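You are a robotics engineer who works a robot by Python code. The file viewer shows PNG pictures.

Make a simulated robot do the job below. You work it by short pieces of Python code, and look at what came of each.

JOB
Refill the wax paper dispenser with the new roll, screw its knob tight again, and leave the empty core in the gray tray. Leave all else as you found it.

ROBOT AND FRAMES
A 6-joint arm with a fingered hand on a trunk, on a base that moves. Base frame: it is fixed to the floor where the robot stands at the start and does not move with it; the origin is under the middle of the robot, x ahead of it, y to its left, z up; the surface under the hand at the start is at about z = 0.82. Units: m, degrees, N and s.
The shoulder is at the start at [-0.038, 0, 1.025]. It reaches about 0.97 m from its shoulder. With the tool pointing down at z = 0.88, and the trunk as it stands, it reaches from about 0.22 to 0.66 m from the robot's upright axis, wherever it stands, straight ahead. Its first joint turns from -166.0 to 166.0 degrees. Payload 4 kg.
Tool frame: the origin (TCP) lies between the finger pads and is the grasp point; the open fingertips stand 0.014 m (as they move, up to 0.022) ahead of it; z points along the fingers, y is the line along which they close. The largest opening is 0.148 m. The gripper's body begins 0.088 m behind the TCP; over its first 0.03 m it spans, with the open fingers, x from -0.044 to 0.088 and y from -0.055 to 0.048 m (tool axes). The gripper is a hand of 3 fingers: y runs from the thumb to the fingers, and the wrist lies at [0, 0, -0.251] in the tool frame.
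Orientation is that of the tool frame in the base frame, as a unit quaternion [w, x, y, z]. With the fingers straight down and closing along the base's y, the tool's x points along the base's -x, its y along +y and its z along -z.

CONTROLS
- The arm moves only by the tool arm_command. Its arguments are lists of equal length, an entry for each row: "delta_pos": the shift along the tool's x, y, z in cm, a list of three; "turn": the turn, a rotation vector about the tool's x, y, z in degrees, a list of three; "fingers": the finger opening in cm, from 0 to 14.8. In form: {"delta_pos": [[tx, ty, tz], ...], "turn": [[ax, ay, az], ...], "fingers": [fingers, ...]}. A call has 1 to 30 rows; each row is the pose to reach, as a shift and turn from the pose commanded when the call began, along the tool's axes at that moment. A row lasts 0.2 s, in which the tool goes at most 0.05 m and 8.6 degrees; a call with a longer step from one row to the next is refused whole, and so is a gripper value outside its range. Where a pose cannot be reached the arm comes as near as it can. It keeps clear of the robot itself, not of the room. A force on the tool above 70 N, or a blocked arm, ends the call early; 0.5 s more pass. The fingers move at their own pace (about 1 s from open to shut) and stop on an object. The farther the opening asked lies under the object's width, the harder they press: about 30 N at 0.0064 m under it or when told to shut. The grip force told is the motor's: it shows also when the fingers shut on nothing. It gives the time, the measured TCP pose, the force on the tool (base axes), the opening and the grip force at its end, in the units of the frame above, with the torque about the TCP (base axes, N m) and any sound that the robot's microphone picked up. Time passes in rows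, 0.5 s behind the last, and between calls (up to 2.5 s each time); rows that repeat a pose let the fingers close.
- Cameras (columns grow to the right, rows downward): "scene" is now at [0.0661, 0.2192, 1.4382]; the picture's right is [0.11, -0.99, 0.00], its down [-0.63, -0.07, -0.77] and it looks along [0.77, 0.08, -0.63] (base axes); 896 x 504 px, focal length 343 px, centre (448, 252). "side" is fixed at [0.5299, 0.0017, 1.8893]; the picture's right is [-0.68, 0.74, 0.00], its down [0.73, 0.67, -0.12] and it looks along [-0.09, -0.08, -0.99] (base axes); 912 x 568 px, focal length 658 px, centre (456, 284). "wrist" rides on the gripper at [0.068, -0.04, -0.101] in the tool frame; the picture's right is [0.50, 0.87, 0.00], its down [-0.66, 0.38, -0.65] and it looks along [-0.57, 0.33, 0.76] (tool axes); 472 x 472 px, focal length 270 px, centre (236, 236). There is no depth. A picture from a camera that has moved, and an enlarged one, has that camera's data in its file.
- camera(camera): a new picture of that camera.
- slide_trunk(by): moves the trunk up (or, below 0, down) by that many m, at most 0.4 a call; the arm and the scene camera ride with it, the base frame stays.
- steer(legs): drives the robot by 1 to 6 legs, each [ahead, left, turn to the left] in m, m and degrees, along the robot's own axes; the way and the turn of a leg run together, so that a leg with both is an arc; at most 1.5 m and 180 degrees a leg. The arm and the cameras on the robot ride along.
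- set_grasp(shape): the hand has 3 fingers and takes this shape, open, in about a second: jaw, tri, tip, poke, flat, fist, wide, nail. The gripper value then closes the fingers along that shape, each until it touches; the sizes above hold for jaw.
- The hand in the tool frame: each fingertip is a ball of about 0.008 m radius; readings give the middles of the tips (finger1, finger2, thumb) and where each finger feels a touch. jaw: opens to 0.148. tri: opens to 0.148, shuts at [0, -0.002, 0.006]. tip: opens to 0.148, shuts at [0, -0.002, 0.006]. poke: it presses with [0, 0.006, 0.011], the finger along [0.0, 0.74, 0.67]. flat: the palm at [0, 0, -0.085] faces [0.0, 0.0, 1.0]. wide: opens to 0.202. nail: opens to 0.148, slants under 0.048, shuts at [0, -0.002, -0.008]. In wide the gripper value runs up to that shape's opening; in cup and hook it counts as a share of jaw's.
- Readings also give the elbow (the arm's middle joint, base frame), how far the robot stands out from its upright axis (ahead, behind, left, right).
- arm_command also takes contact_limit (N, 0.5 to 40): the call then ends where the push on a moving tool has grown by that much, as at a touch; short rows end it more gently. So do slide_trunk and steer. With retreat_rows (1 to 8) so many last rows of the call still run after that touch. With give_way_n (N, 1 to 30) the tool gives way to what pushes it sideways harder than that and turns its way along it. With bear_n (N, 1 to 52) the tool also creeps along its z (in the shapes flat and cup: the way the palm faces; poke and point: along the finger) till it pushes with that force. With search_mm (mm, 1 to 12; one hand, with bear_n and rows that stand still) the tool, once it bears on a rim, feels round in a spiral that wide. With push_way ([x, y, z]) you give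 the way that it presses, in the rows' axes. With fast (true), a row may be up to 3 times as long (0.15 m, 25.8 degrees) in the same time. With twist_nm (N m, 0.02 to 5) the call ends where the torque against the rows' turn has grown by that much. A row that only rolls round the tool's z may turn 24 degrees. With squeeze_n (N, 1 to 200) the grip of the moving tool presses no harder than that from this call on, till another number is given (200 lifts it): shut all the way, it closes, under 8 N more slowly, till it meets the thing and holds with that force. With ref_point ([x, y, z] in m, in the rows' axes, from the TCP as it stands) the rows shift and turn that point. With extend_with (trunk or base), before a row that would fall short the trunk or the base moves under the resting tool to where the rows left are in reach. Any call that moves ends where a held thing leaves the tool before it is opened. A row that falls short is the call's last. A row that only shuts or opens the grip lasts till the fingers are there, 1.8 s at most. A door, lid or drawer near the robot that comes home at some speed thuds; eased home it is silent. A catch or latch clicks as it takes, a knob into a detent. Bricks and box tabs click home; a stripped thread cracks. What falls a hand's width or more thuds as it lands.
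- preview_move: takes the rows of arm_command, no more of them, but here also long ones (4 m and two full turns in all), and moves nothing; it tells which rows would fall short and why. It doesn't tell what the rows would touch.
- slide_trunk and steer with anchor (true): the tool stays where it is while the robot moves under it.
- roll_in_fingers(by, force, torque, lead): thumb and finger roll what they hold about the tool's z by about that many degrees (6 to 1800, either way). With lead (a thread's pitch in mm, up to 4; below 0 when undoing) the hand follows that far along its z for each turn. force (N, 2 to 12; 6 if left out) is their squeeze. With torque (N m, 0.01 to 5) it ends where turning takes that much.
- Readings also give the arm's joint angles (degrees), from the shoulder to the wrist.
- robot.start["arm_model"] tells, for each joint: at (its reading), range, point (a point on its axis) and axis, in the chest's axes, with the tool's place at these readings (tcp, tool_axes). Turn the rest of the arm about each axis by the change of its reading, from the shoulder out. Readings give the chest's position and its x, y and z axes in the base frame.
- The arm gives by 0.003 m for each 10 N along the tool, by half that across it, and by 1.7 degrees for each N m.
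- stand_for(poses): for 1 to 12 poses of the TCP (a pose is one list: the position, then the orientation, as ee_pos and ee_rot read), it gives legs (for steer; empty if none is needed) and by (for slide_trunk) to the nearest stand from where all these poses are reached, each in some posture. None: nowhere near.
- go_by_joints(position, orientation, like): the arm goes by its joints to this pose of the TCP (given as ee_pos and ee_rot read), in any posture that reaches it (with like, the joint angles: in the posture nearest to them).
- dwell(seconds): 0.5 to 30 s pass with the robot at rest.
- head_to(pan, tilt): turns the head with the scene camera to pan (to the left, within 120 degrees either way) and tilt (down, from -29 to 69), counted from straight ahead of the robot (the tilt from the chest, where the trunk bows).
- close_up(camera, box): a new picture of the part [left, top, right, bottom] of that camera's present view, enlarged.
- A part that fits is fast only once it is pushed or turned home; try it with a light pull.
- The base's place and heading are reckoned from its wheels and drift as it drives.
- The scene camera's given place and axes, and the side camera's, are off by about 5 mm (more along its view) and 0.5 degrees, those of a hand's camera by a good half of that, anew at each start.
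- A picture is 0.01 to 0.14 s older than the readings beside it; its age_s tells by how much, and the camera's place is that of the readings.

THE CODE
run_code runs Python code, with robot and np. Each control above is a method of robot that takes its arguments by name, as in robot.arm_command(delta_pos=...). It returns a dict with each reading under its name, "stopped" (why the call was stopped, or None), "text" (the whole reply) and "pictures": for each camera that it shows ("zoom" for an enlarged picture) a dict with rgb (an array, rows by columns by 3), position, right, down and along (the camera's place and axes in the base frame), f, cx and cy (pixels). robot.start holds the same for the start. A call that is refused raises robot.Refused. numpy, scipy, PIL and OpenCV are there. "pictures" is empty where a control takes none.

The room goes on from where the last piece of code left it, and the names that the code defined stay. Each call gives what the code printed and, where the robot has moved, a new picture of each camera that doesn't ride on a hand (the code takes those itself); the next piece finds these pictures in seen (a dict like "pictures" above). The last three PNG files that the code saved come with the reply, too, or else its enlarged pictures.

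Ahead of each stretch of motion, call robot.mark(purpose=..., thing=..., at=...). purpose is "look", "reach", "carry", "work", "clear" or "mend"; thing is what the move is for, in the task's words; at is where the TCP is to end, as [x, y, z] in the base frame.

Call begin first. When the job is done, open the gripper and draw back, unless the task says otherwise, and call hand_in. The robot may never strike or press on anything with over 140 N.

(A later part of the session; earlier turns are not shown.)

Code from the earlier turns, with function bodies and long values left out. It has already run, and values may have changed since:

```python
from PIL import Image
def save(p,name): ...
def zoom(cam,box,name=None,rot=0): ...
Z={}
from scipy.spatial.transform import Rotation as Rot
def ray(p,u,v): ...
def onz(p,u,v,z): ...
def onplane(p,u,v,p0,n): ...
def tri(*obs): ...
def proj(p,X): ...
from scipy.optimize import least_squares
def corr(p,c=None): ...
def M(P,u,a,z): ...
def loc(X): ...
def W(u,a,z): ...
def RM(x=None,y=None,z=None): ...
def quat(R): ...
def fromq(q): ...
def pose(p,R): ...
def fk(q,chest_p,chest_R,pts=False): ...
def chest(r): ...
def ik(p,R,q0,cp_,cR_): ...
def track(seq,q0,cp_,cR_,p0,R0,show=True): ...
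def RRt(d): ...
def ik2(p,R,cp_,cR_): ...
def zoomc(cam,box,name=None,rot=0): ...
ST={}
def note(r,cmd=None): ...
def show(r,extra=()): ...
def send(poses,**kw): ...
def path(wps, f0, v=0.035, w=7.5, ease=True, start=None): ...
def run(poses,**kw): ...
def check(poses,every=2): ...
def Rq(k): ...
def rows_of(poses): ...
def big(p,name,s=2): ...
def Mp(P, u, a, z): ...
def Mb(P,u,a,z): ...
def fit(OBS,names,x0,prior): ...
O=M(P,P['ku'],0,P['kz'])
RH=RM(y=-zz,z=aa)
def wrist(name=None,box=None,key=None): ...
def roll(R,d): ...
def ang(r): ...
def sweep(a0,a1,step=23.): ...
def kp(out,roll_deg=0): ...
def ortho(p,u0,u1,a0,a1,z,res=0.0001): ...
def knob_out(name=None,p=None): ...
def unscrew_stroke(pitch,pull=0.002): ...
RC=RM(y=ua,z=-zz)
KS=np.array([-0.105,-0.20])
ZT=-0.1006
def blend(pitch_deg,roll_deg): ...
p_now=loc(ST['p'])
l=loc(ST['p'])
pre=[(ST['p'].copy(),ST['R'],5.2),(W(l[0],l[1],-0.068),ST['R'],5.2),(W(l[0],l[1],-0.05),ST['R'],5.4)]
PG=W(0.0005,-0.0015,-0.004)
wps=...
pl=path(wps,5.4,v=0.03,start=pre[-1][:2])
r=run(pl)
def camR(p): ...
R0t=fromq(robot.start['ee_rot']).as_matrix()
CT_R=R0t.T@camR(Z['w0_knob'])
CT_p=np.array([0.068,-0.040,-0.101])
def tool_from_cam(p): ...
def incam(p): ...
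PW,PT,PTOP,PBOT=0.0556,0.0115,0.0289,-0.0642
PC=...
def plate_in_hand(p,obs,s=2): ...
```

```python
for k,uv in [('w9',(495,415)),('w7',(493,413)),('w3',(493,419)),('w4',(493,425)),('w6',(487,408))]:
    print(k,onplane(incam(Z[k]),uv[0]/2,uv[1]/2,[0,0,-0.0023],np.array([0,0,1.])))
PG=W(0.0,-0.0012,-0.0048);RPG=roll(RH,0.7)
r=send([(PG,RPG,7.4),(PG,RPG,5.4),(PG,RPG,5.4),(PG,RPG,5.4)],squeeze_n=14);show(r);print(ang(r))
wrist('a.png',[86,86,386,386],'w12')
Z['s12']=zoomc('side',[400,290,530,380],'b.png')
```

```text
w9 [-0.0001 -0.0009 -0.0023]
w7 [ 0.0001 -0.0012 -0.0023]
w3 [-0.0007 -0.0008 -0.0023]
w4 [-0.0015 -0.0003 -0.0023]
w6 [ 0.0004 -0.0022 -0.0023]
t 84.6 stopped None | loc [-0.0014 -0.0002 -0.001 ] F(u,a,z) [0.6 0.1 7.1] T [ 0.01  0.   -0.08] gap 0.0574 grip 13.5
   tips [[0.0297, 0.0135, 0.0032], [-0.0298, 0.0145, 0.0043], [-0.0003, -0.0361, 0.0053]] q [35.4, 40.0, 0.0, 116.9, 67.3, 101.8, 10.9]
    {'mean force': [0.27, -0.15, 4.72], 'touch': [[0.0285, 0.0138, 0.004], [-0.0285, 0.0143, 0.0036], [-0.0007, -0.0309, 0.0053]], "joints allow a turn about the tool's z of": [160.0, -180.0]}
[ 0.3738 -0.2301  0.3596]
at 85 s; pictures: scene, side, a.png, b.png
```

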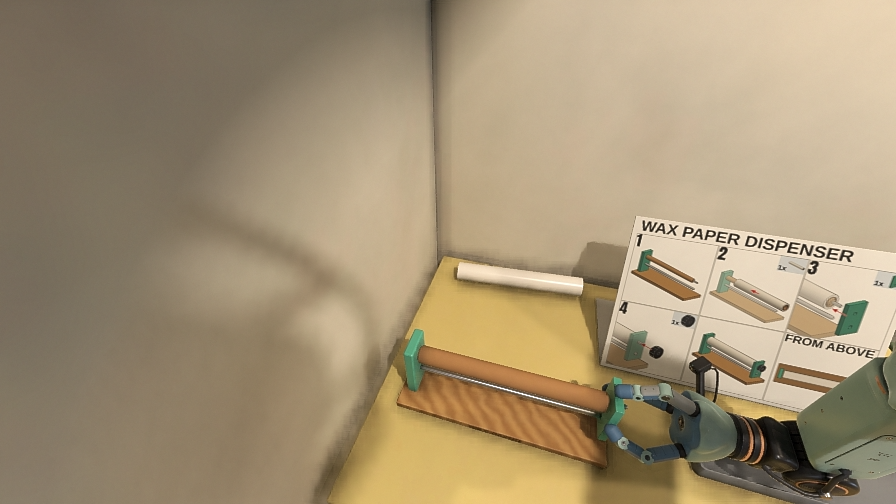

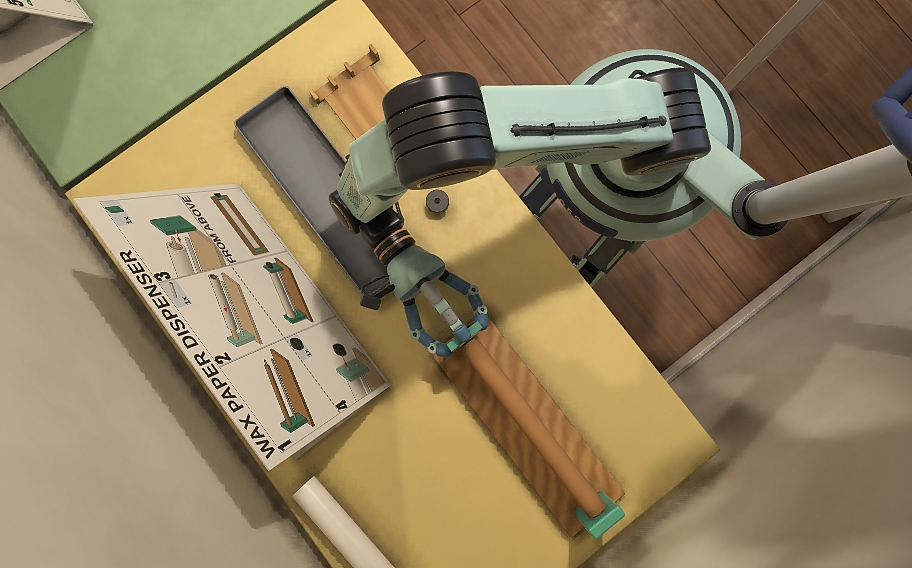

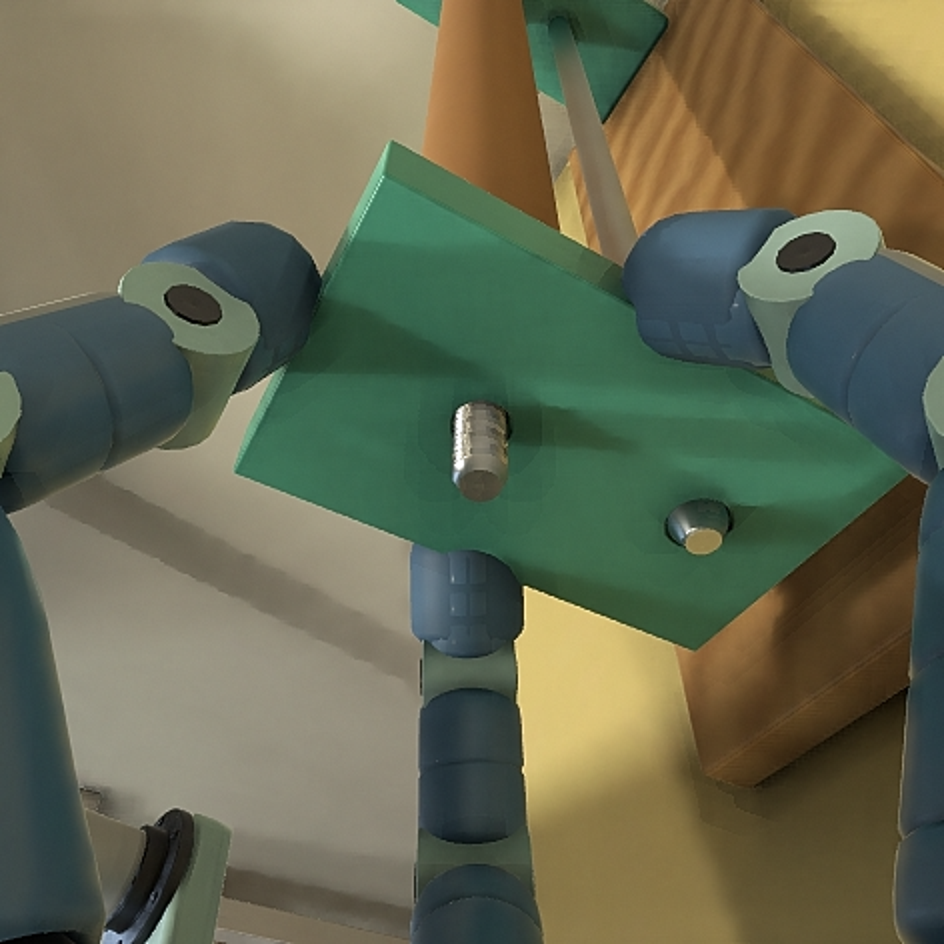

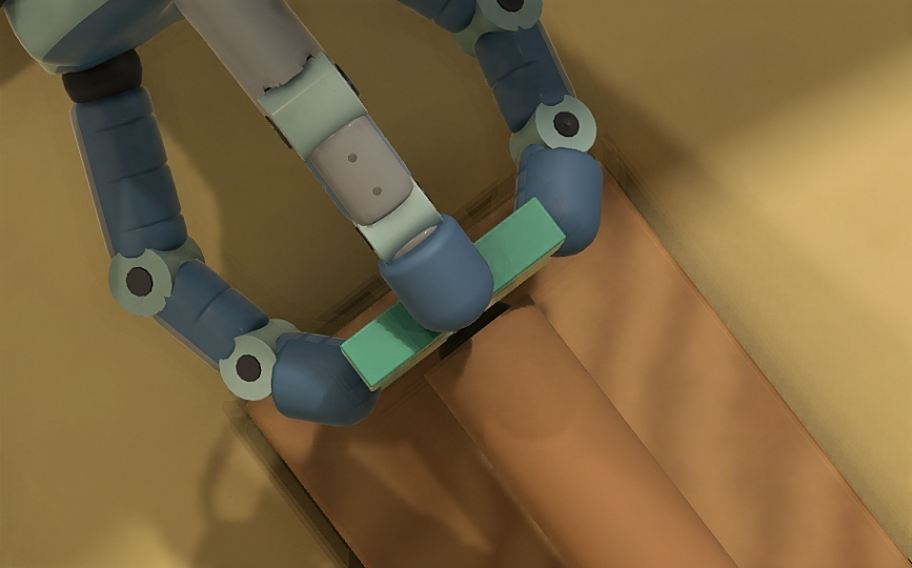

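```python
x12=plate_in_hand(Z['w12'],dict(TNo=(234,471),TFo=(385,175),TFi=(391,141),BNo=(696,651)))
robot.mark(purpose='work',thing='end plate: pull off',at=[float(v) for v in W(0,-0.045,-0.003)])
pl=[(W(0,a,-0.0033),RPG,5.4) for a in (-0.002,-0.005,-0.010,-0.015,-0.020,-0.025,-0.030,-0.035,-0.040)]
r=send(pl,contact_limit=10);show(r);print(ang(r))
wrist('a.png',[86,86,386,386],'w13')
Z['s13']=zoomc('side',[390,265,530,365],'b.png')
```

```text
plate in hand [-0.0024 -0.0016  0.0005] [-0.4649  1.1755 -0.6027] res [ 0.5  0.4 -0.5  0.1  0.5 -0.5 -0.4  0. ]
t 86.9 stopped None | loc [ 0.0001 -0.0379 -0.002 ] F(u,a,z) [-0.5 -0.2 -0.9] T [-0.01  0.03  0.  ] gap 0.0563 grip 10.9
   tips [[0.0288, 0.0172, 0.0044], [-0.0305, 0.0168, 0.0047], [-0.0004, -0.0329, 0.0044]] q [39.6, 41.5, 0.0, 113.4, 63.7, 104.0, 12.1]
    {'touch': [[0.0278, 0.017, 0.0048], [-0.0286, 0.0165, 0.005], [-0.0001, -0.0264, 0.0051]], "joints allow a turn about the tool's z of": [160.0, -180.0]}
[ 0.2125 -0.2301  0.3448]
at 87 s; pictures: scene, side, a.png, b.png
```

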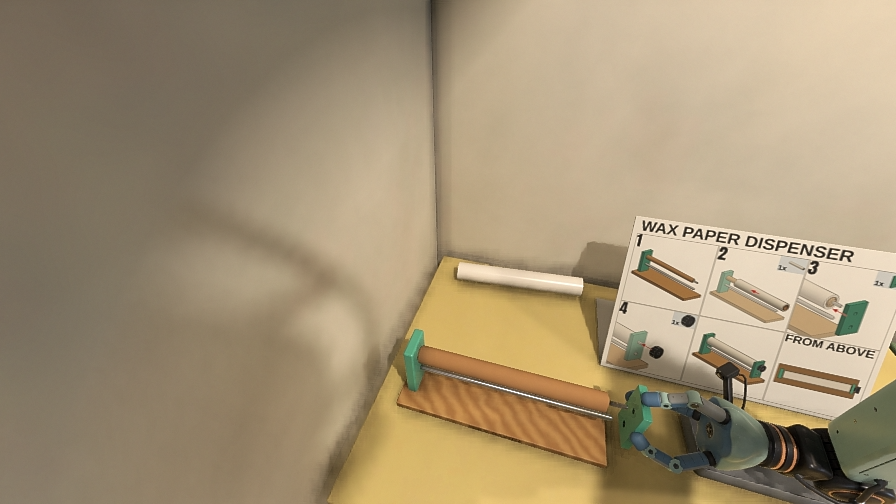

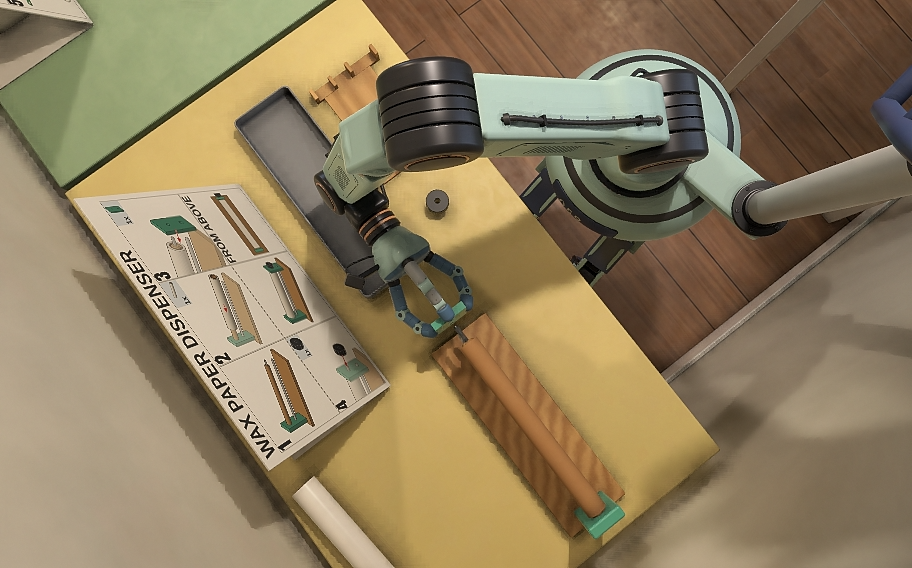

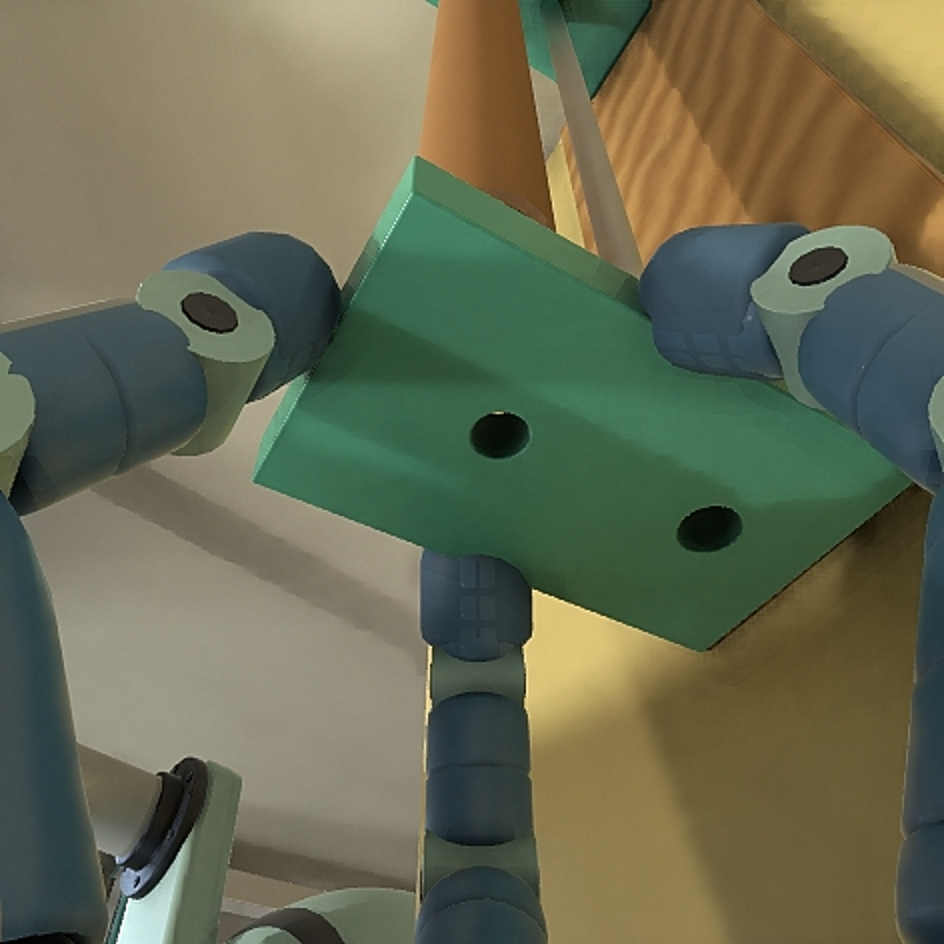

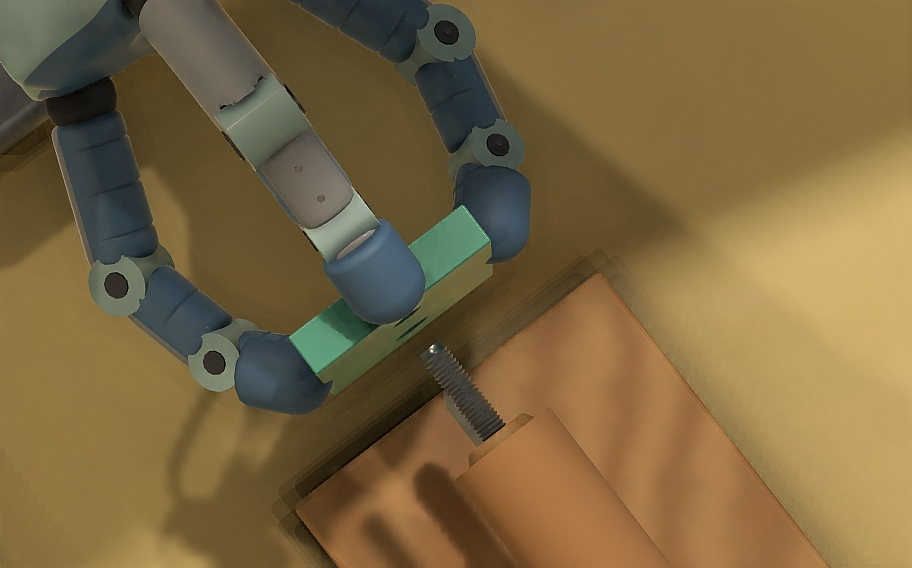

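```python
PC['H1']=(0,0,0);PC['H2']=(0,0.0415,0)
x13=plate_in_hand(Z['w13'],dict(TNo=(253,481),TFo=(412,191),TFi=(417,155),BNo=(704,652),H1=(500,435),H2=(709,529)))
Z['c13']=zoomc('scene',[580,365,720,475],'c.png')
Image.fromarray(np.clip(ortho(Z['s13'],-0.04,0.04,-0.06,0.04,0.0)*1.6,0,255).astype(np.uint8)).save('b.png')
print(np.array([x13[:3]+Rot.from_rotvec(x13[3:]).apply(PC[k]) for k in ('TNi','TFi','BNi','BFi')]))
```

```text
plate in hand [-0.0023  0.0019 -0.0001] [0.8953 1.7722 0.0657] res [ 0.2  0.1  0.4  0.6  0.1 -0.6  0.2  0.2 -0.9 -0.1  0.  -0.3]
[[-0.0297 -0.0272  0.0118]
 [ 0.0259 -0.0272  0.0101]
 [-0.0298  0.0658  0.0132]
 [ 0.0258  0.0659  0.0115]]
at 87 s; pictures: c.png, b.png
```

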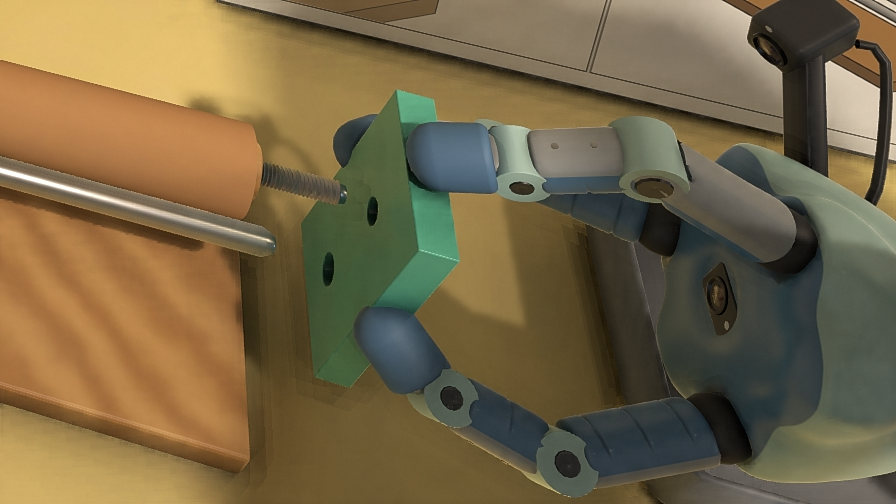

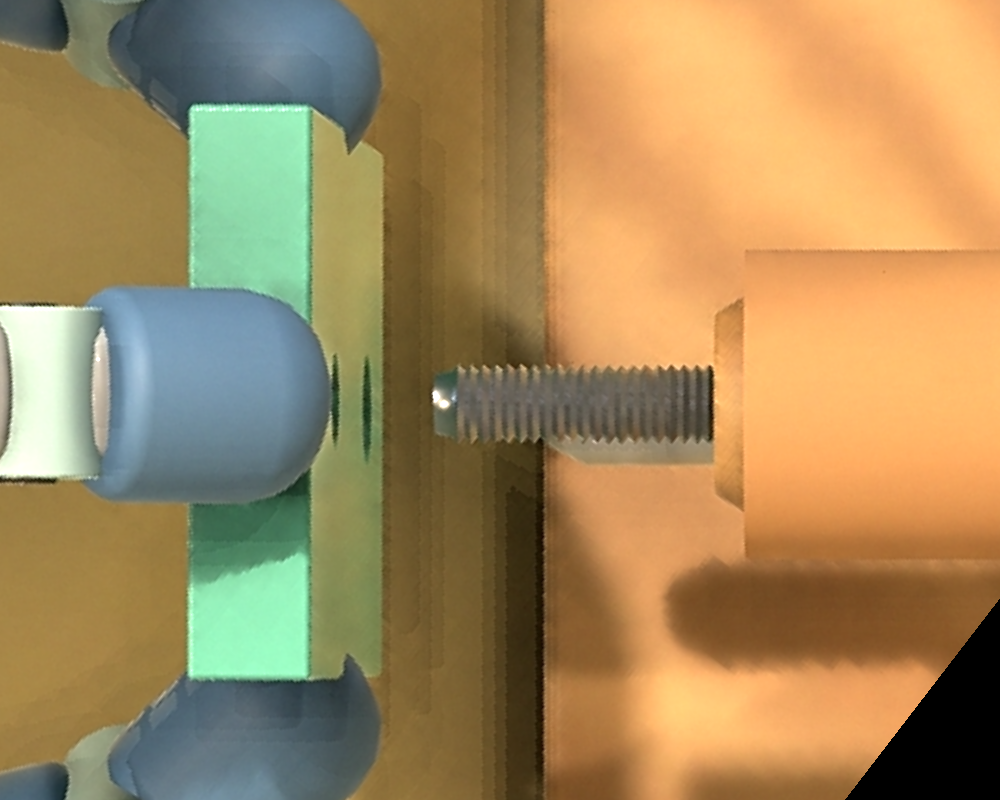

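```python
PS=np.array([-0.085,-0.082])
robot.mark(purpose='carry',thing='end plate',at=[float(v) for v in W(*PS,-0.0866)])
wps=[(W(-0.008,-0.062,0.002),blend(12,-8),5.4),(W(-0.05,-0.088,0.0),blend(50,-48),5.4),(W(-0.08,-0.084,-0.035),blend(82,-82),5.4),(W(*PS,-0.073),blend(90,-90),5.4)]
pl=path(wps,5.4,v=0.025,w=7)
# clearance of the plate's corners and the hand camera
for p,R,f in pl[::2]:
    c=np.array([loc(p+R.apply(np.array(PC[k])+[0,0.002,0])) for k in PC]);print(np.round(loc(p),3),'amax',round(c[:,1].max(),3),'zmin',round(c[:,2].min(),3),'cam',np.round(loc(p+R.apply(CT_p)),3))
check(pl,4)
txt=robot.preview_move(**rows_of(pl))['text'];print(txt)
if 'would fall short' not in txt:
    r=run(pl);show(r)
    if not r['stopped']:
        pl=[(W(*PS,z),blend(90,-90),5.4) for z in (-0.078,-0.081,-0.083,-0.0845,-0.086,-0.0875,-0.089,-0.0905,-0.092)]
        r=send(pl,contact_limit=2.5);show(r)
wrist('a.png',[86,86,386,386],'w14')
```

```text
[-0.002 -0.047 -0.002] amax -0.034 zmin -0.069 cam [ 0.065 -0.145  0.046]
[-0.01  -0.064  0.002] amax -0.045 zmin -0.069 cam [ 0.051 -0.149  0.076]
[-0.02  -0.074  0.002] amax -0.049 zmin -0.069 cam [ 0.035 -0.14   0.097]
[-0.031 -0.082  0.001] amax -0.051 zmin -0.065 cam [ 0.014 -0.127  0.113]
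[-0.042 -0.087  0.001] amax -0.052 zmin -0.058 cam [-0.013 -0.109  0.123]
[-0.052 -0.088 -0.   ] amax -0.05 zmin -0.049 cam [-0.039 -0.088  0.127]
[-0.062 -0.087 -0.006] amax -0.049 zmin -0.044 cam [-0.059 -0.066  0.121]
[-0.071 -0.086 -0.016] amax -0.049 zmin -0.045 cam [-0.083 -0.045  0.105]
[-0.079 -0.084 -0.033] amax -0.051 zmin -0.05 cam [-0.107 -0.028  0.079]
[-0.084 -0.082 -0.066] amax -0.054 zmin -0.078 cam [-0.123 -0.016  0.037]
0 [-0.002 -0.047 -0.002] wrist [-0.001 -0.297  0.012] [ 41.  40. 113.  62. 102.  11.] 0.0 5.4
4 [-0.02  -0.074  0.002] wrist [-0.007 -0.304  0.101] [ 43.  28. 116.  52.  90.   0.] 0.0 5.4
8 [-0.042 -0.087  0.001] wrist [-0.033 -0.271  0.171] [ 43.  15. 122.  45.  75. -13.] 0.0 5.4
12 [-0.062 -0.087 -0.006] wrist [-0.052 -0.206  0.215] [ 36.   3. 129.  36.  60. -21.] 0.0 5.4
16 [-0.079 -0.084 -0.033] wrist [-0.078 -0.124  0.215] [ 24.  -4. 137.  21.  41. -20.] 0.0 5.4
19 [-0.085 -0.082 -0.073] wrist [-0.085 -0.082  0.178] [ 15.  -0. 141.   6.  28.  -9.] 0.0 5.4
every row is in reach
fingertips at the last pose, as now bent (base frame): [[0.419, -0.061, 0.843], [0.409, -0.12, 0.843], [0.365, -0.081, 0.844]]
t 91.4 stopped None | loc [-0.0853 -0.0814 -0.0719] F(u,a,z) [ 0.2 -0.4 -0.9] T [-0.03  0.   -0.01] gap 0.0559 grip 11.0
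   tips [[0.0297, 0.017, 0.0047], [-0.0302, 0.0187, 0.0051], [0.0003, -0.033, 0.0055]] q [14.8, -0.4, 0.0, 142.0, 6.2, 27.7, -9.8]
    {'touch': [[0.0282, 0.0175, 0.0052], [-0.028, 0.0182, 0.0048], [0.0005, -0.0255, 0.0046]], "joints allow a turn about the tool's z of": [180.0, -160.0]}
t 93.5 stopped stopped in row 8: the force on the tool changed by as much as was asked; the commanded pose now lies on the row's line, as far along as the tool got | loc [-0.086  -0.082  -0.0862] F(u,a,z) [-0.3  0.4  0.4] T [-0.02  0.02 -0.05] gap 0.0556 grip 11.8
   tips [[0.0297, 0.017, 0.0047], [-0.0302, 0.0187, 0.0051], [0.0003, -0.033, 0.0055]] q [14.8, 2.1, 0.0, 142.5, 6.8, 24.7, -10.4]
    {'touch': [[0.0278, 0.016, 0.0046], [-0.0274, 0.0168, 0.006], [0.0005, -0.0281, 0.0068]], "joints allow a turn about the tool's z of": [180.0, -160.0], 'stopped in row 8': "the force on the tool changed by as much as was asked; the commanded pose now lies on the row's line, as far along as the tool got"}
at 93 s; pictures: scene, side, a.png
```

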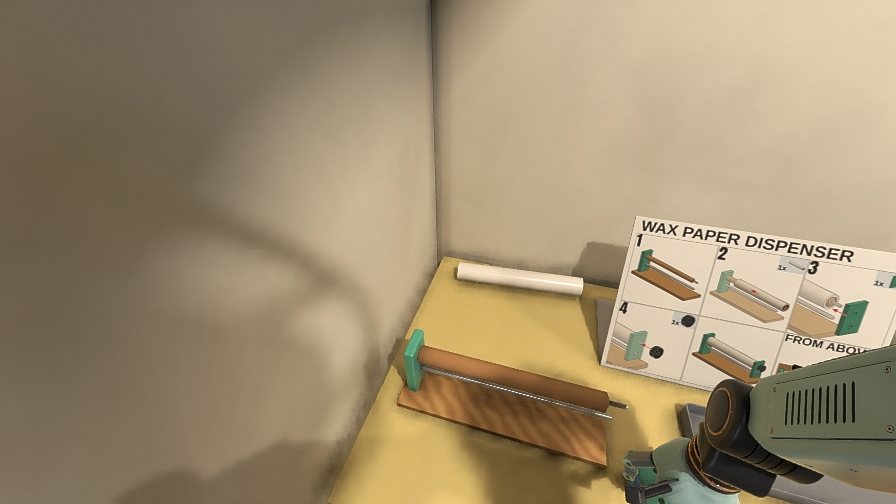

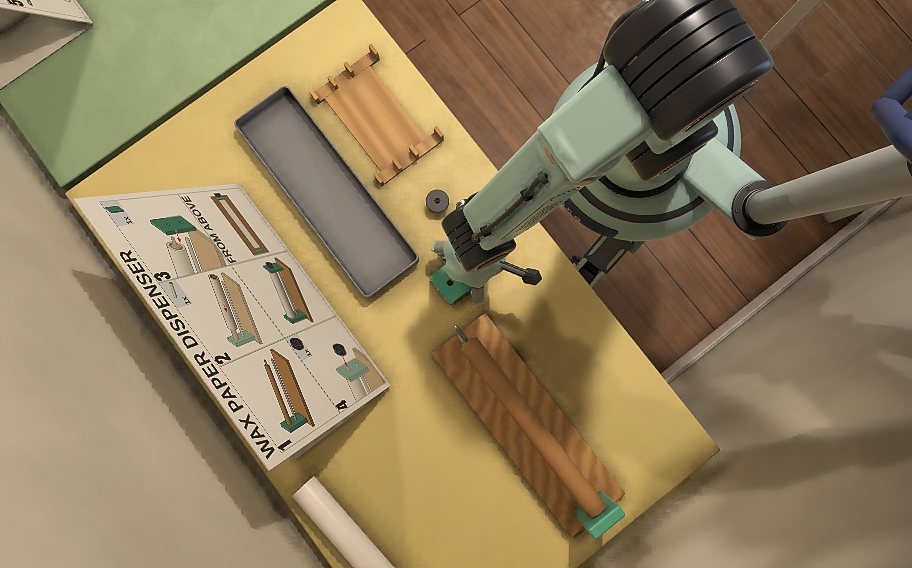

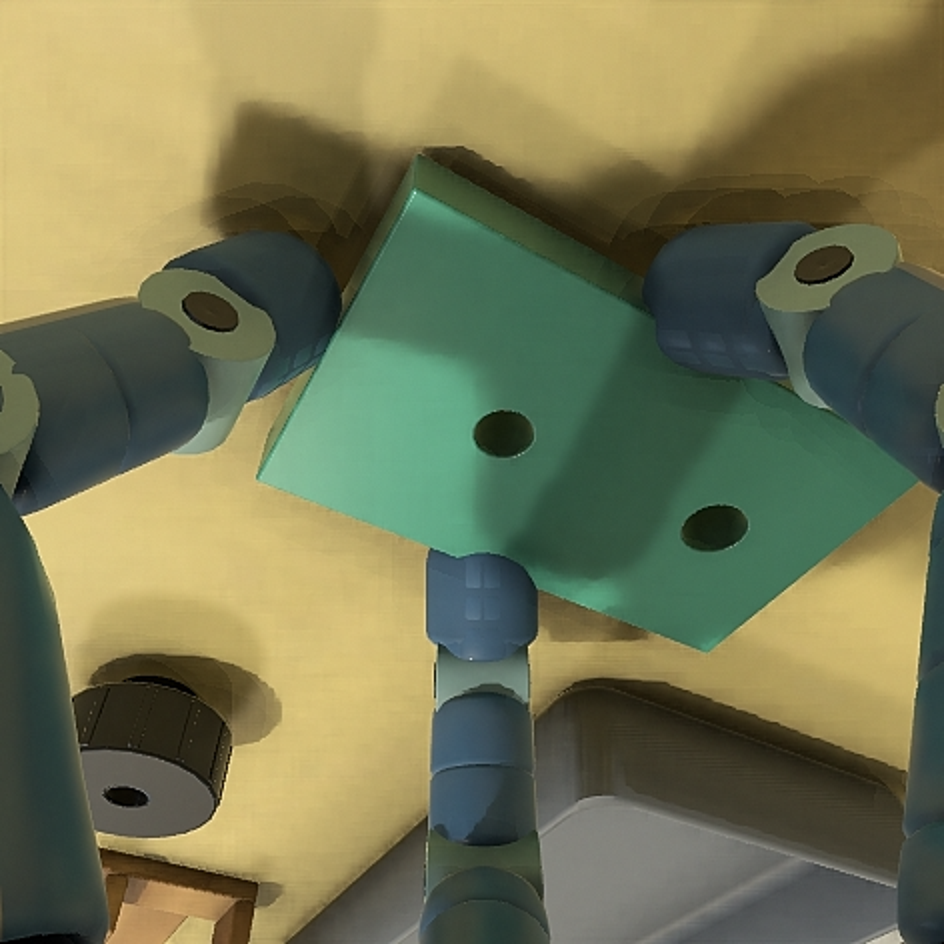

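```python
PSET=dict(p=np.array(ST['r']['ee_pos']),R=fromq(ST['r']['ee_rot']))
ST['R']=RC;l=loc(ST['p']);print(l)
robot.mark(purpose='clear',thing='end plate',at=[float(v) for v in W(l[0],l[1],-0.06)])
pre=[(ST['p'].copy(),RC,7.4),(ST['p'].copy(),RC,7.4),(W(l[0],l[1],-0.078),RC,7.4),(W(l[0],l[1],-0.06),RC,7.6)]
r=send(pre);show(r)
CG=W(0.005,0.1645,0.001)
robot.mark(purpose='reach',thing='empty core',at=[float(v) for v in CG])
wps=[(W(-0.08,-0.04,0.01),RC,8),(W(-0.045,0.07,0.052),RC,8.5),(W(0.003,0.155,0.045),RC,8.5),(CG,RC,8.5)]
pl=path(wps,7.6,v=0.035);check(pl,3)
r=run(pl);show(r)
wrist('a.png',None,'w15')
Z['c15']=zoomc('scene',[420,320,620,450],'b.png')
Z['s15']=zoomc('side',[400,170,520,320],'c.png')
```

```text
[-0.086  -0.082  -0.0862]
t 95.6 stopped None | loc [-0.0853 -0.0815 -0.0616] F(u,a,z) [ 0.3  0.4 -0.1] T [-0.01 -0.01  0.  ] gap 0.0761 grip 0.0
   tips [[0.041, 0.0225, 0.0058], [-0.0403, 0.023, 0.0058], [-0.0001, -0.0455, 0.0054]] q [15.0, -2.2, 0.0, 141.6, 5.9, 29.9, -9.6]
    {"joints allow a turn about the tool's z of": [180.0, -160.0]}
0 [-0.086 -0.076 -0.043] wrist [-0.086 -0.076  0.208] [ 14.  -5. 140.   5.  34.  -7.] 0.0 7.7
3 [-0.073 -0.011  0.029] wrist [-0.073 -0.011  0.28 ] [  1. -12. 132.   0.  49.   9.] 0.0 8.2
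6 [-0.041  0.08   0.052] wrist [-0.041  0.08   0.303] [-14.  -5. 121.  -3.  54.  26.] 0.0 8.5
9 [0.004 0.16  0.034] wrist [0.004 0.16  0.285] [-21.   7. 108.  -5.  55.  34.] 0.0 8.5
11 [0.005 0.165 0.001] wrist [0.005 0.165 0.252] [-21.  10. 110.  -5.  50.  35.] 0.0 8.5
t 98.3 stopped None | loc [0.005  0.1646 0.0008] F(u,a,z) [-0.1  0.9 -0.2] T [-0.02 -0.01 -0.01] gap 0.0839 grip 0.2
   tips [[0.0429, 0.0251, 0.0062], [-0.0429, 0.0251, 0.0059], [-0.0003, -0.05, 0.006]] q [-21.6, 9.4, 0.0, 110.3, -5.4, 49.9, 35.0]
    {"joints allow a turn about the tool's z of": [130.0, -200.0]}
at 98 s; pictures: scene, side, a.png, b.png, c.png
```

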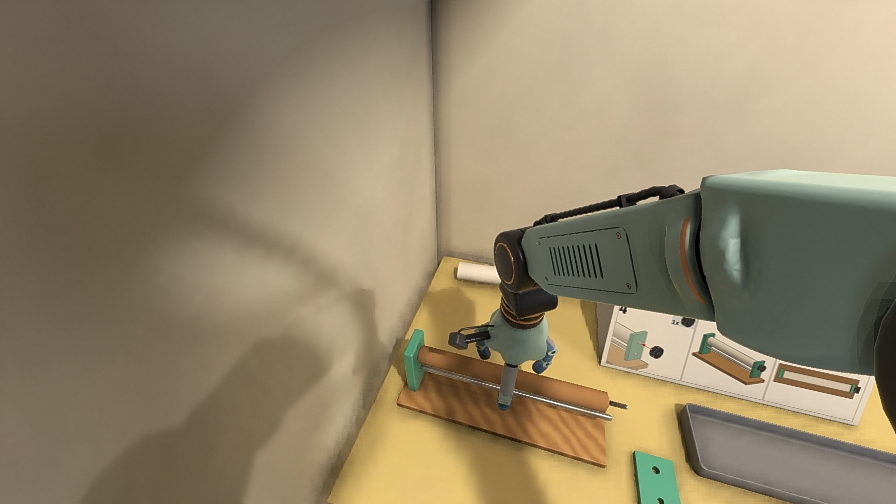

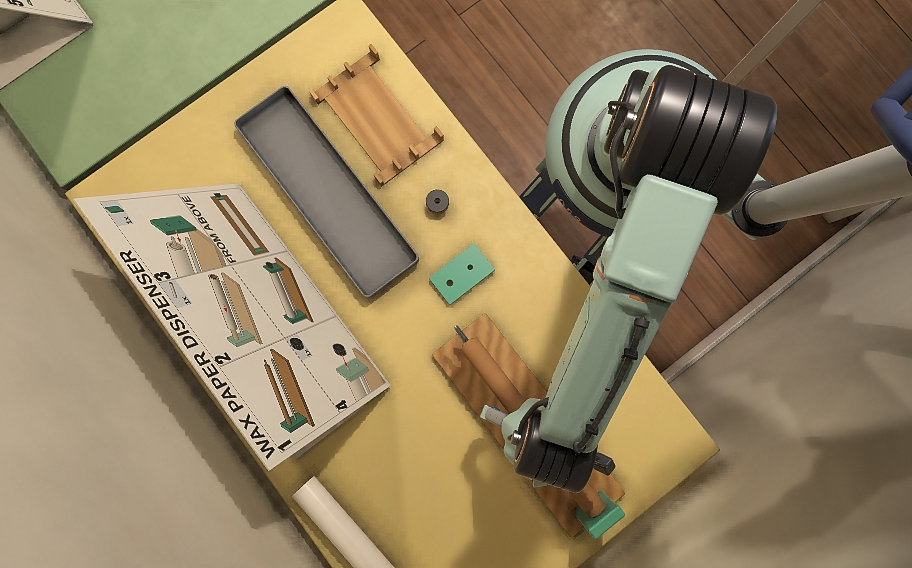

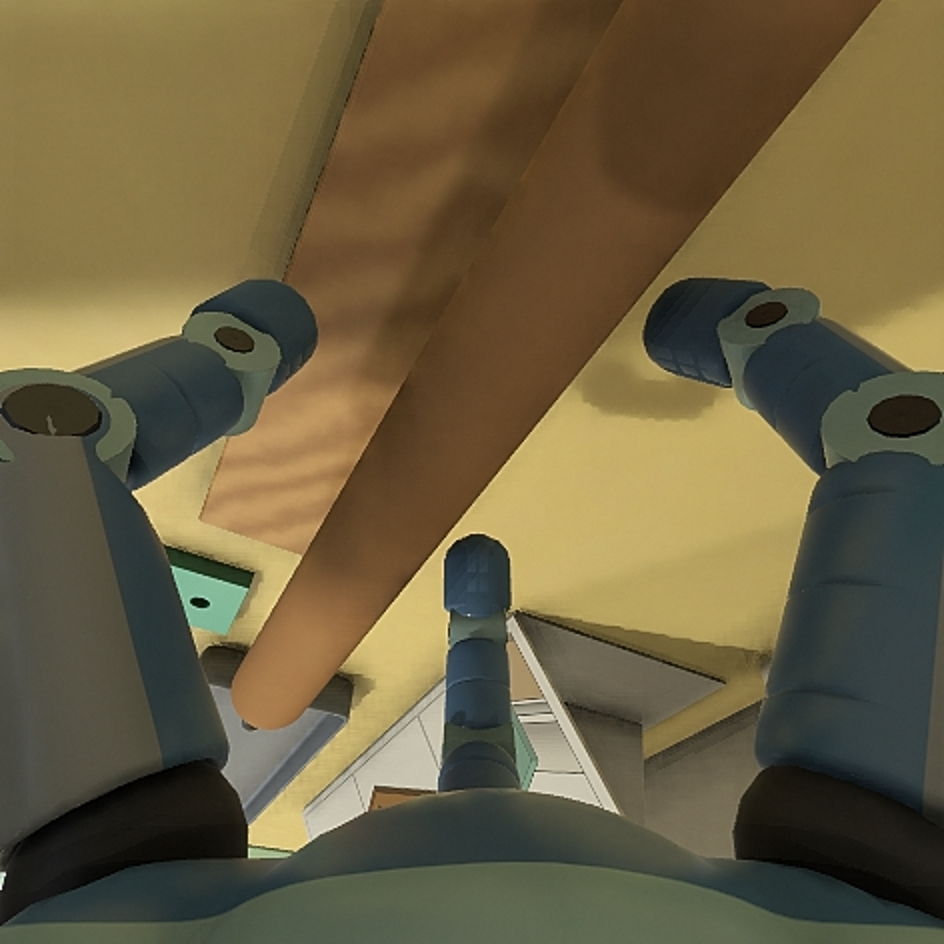

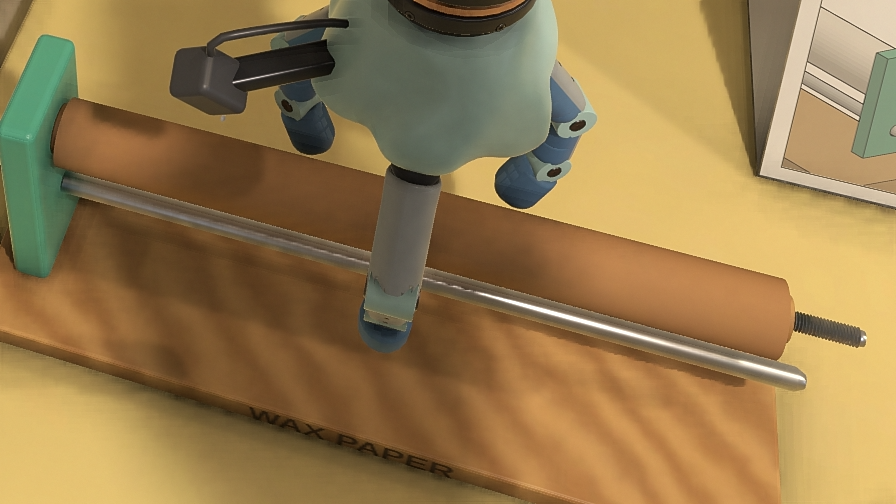

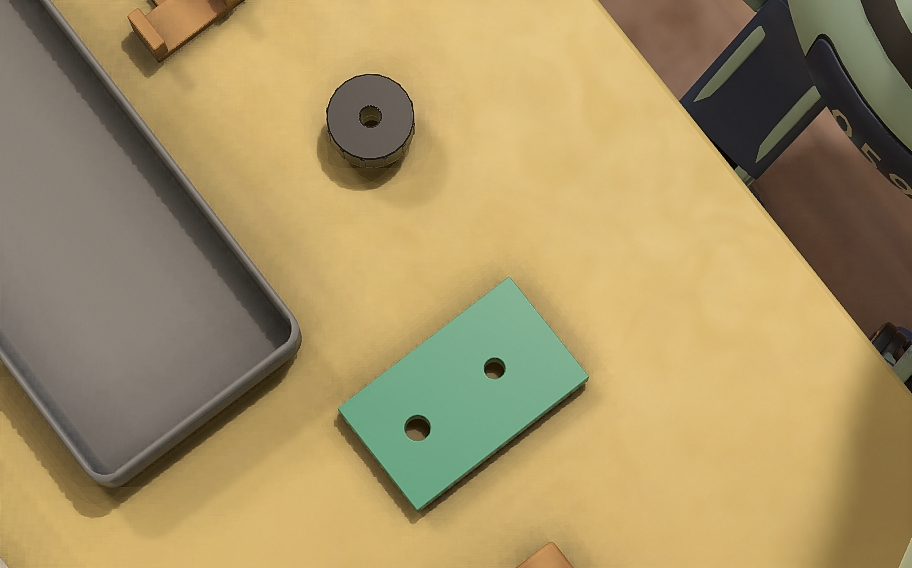

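```python
def fit_cyl(obs,p0,d0,R=None,R0=0.02,verbose=True):
    d0=np.array(d0,float);d0/=np.linalg.norm(d0);e1=np.cross(d0,[0,0,1.]);e1/=np.linalg.norm(e1);e2=np.cross(e1,d0)
    rays=[ray(p,u,v) for p,pts in obs for u,v in pts]
    def un(x):
        d=d0+e1*x[2]+e2*x[3];return p0+e1*x[0]+e2*x[1],d/np.linalg.norm(d),(R if R else x[4])
    def res(x):
        c,d,Rr=un(x);out=[]
        for o,v in rays:
            n=np.cross(v,d);n/=np.linalg.norm(n);out.append(abs((c-o)@n)-Rr)
        return np.r_[np.array(out)*1000,x[:4]*1e-3]
    s=least_squares(res,[0,0,0,0,R0],x_scale=0.001)
    if verbose: print('rms mm',np.round(np.sqrt((s.fun[:-4]**2).mean()),2))
    return un(s.x)
pts=np.array([(622,0),(522,185),(410,375),(300,560),(882,0),(720,197),(560,395),(400,592)])/2
c,d,Rr=fit_cyl([(incam(Z['w15']),pts)],np.array([0,-0.005,0.003]),[1,0,0],R=0.0152);print(c,d)
pc=corr(Z['s15'])
for n,uv,z in [('knob',(370.5,116.5),ZT+0.0246),('H1',(494.5,368),ZT+0.012),('H2',(417.5,428),ZT+0.012),('c1',(510,277),ZT+0.012),('c2',(589,377),ZT+0.012),('c3',(418,511),ZT+0.012),('c4',(338,410),ZT+0.012)]: print(n,loc(onz(pc,*uv,O[2]+z)))
r=send([(CG,RC,5.5),(CG,RC,2.5),(CG,RC,2.5),(CG,RC,2.5),(CG,RC,2.5)],squeeze_n=9);show(r)
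wrist('a.png',None,'w16')
```

```text
rms mm 0.3
[ 0.     -0.0073  0.0038] [ 1.      0.0083 -0.0016]
knob [-0.1038 -0.1996 -0.076 ]
H1 [-0.0806 -0.0818 -0.0886]
H2 [-0.0384 -0.0814 -0.0886]
c1 [-0.1102 -0.1092 -0.0886]
c2 [-0.1104 -0.054  -0.0886]
c3 [-0.0168 -0.0529 -0.0886]
c4 [-0.0161 -0.1084 -0.0886]
t 100.5 stopped None | loc [0.0048 0.1645 0.0009] F(u,a,z) [ 0.1  0.1 -0.1] T [ 0.04  0.02 -0.03] gap 0.0378 grip 9.0
   tips [[0.0168, 0.0126, 0.004], [-0.0169, 0.0133, 0.0049], [-0.0004, -0.0269, 0.0064]] q [-21.6, 9.4, 0.0, 110.3, -5.4, 49.9, 35.0]
    {'mean force': [-0.02, -0.08, -0.09], 'touch': [[0.018, 0.0093, 0.0037], [-0.0174, 0.009, 0.004], [-0.0002, -0.0222, 0.0052]], "joints allow a turn about the tool's z of": [130.0, -200.0]}
at 101 s; pictures: scene, side, a.png
```

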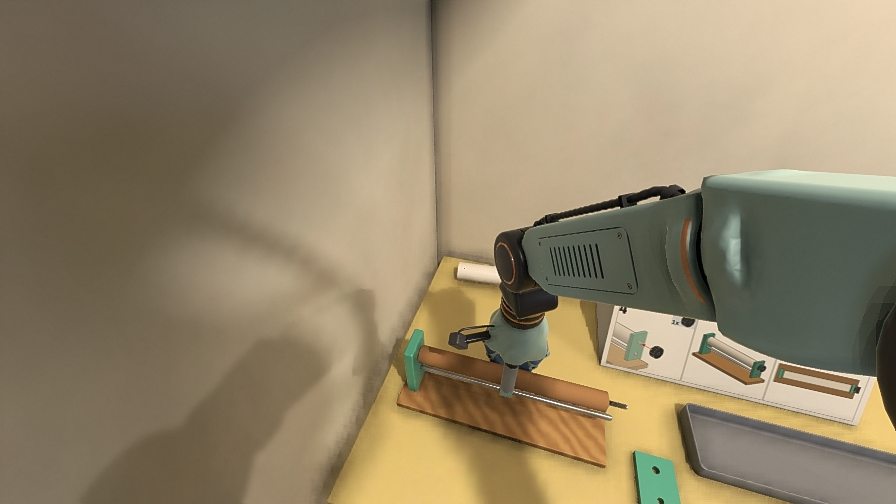

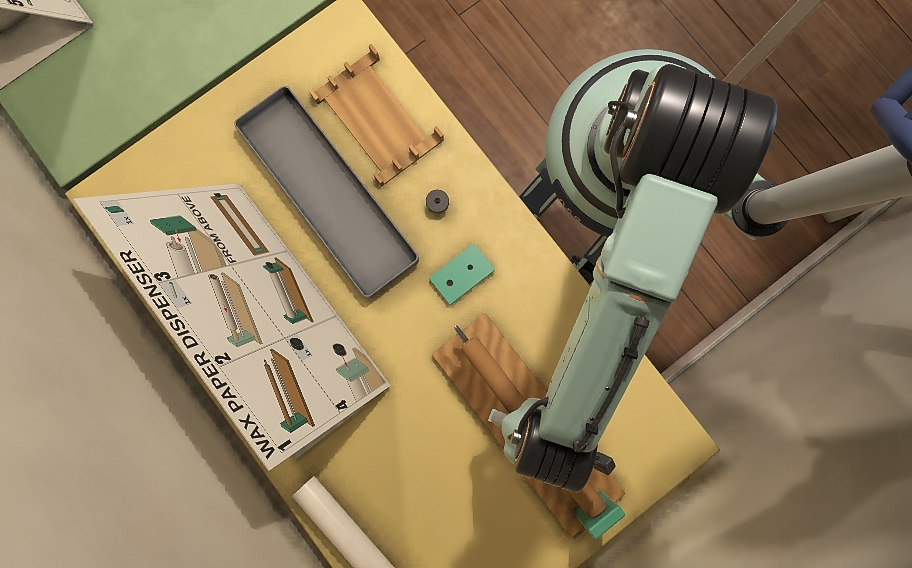

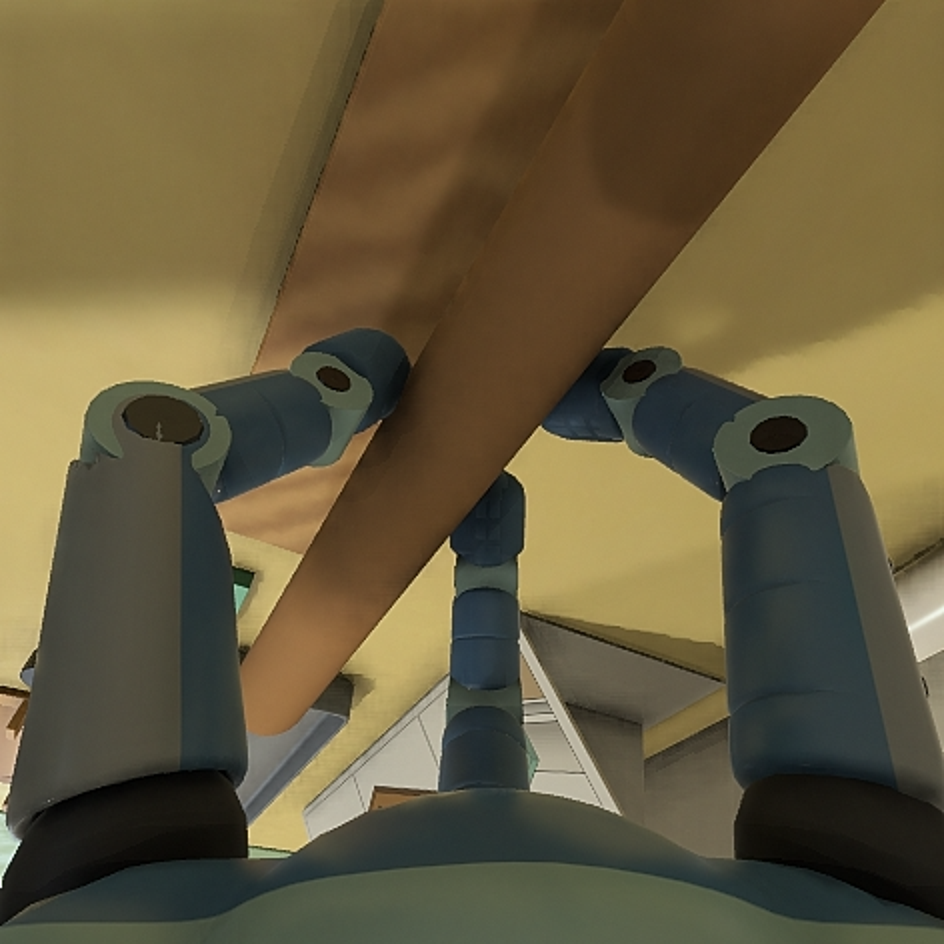

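```python
robot.mark(purpose='work',thing='empty core: slide off the spindle',at=[float(v) for v in W(0.005,-0.185,0.002)])
pl=[(W(0.005,0.160,0.0017),RC,2.5),(W(0.005,0.150,0.002),RC,2.5)]
pl+=path([(W(0.005,-0.185,0.002),RC,2.5)],2.5,v=0.022,start=pl[-1][:2])
r=run(pl);show(r)
Z['s17']=zoomc('side',[390,265,530,365],'b.png')
Z['c17']=zoomc('scene',[560,355,700,465],'c.png')
wrist('a.png',None,'w17')
```

```text
t 104.7 stopped None | loc [ 0.005  -0.1848  0.0009] F(u,a,z) [-0.2 -0.9  0.1] T [-0.02 -0.01  0.04] gap 0.0379 grip 9.1
   tips [[0.0164, 0.0117, 0.0044], [-0.0152, 0.0133, 0.0037], [-0.0004, -0.0269, 0.0064]] q [30.4, 4.5, 0.0, 118.8, 7.9, 47.3, -25.0]
    {'touch': [[0.0169, 0.0079, 0.0041], [-0.0167, 0.0079, 0.0028], [0.0, -0.0223, 0.0038]], "joints allow a turn about the tool's z of": [190.0, -140.0]}
at 105 s; pictures: scene, side, b.png, c.png, a.png
```

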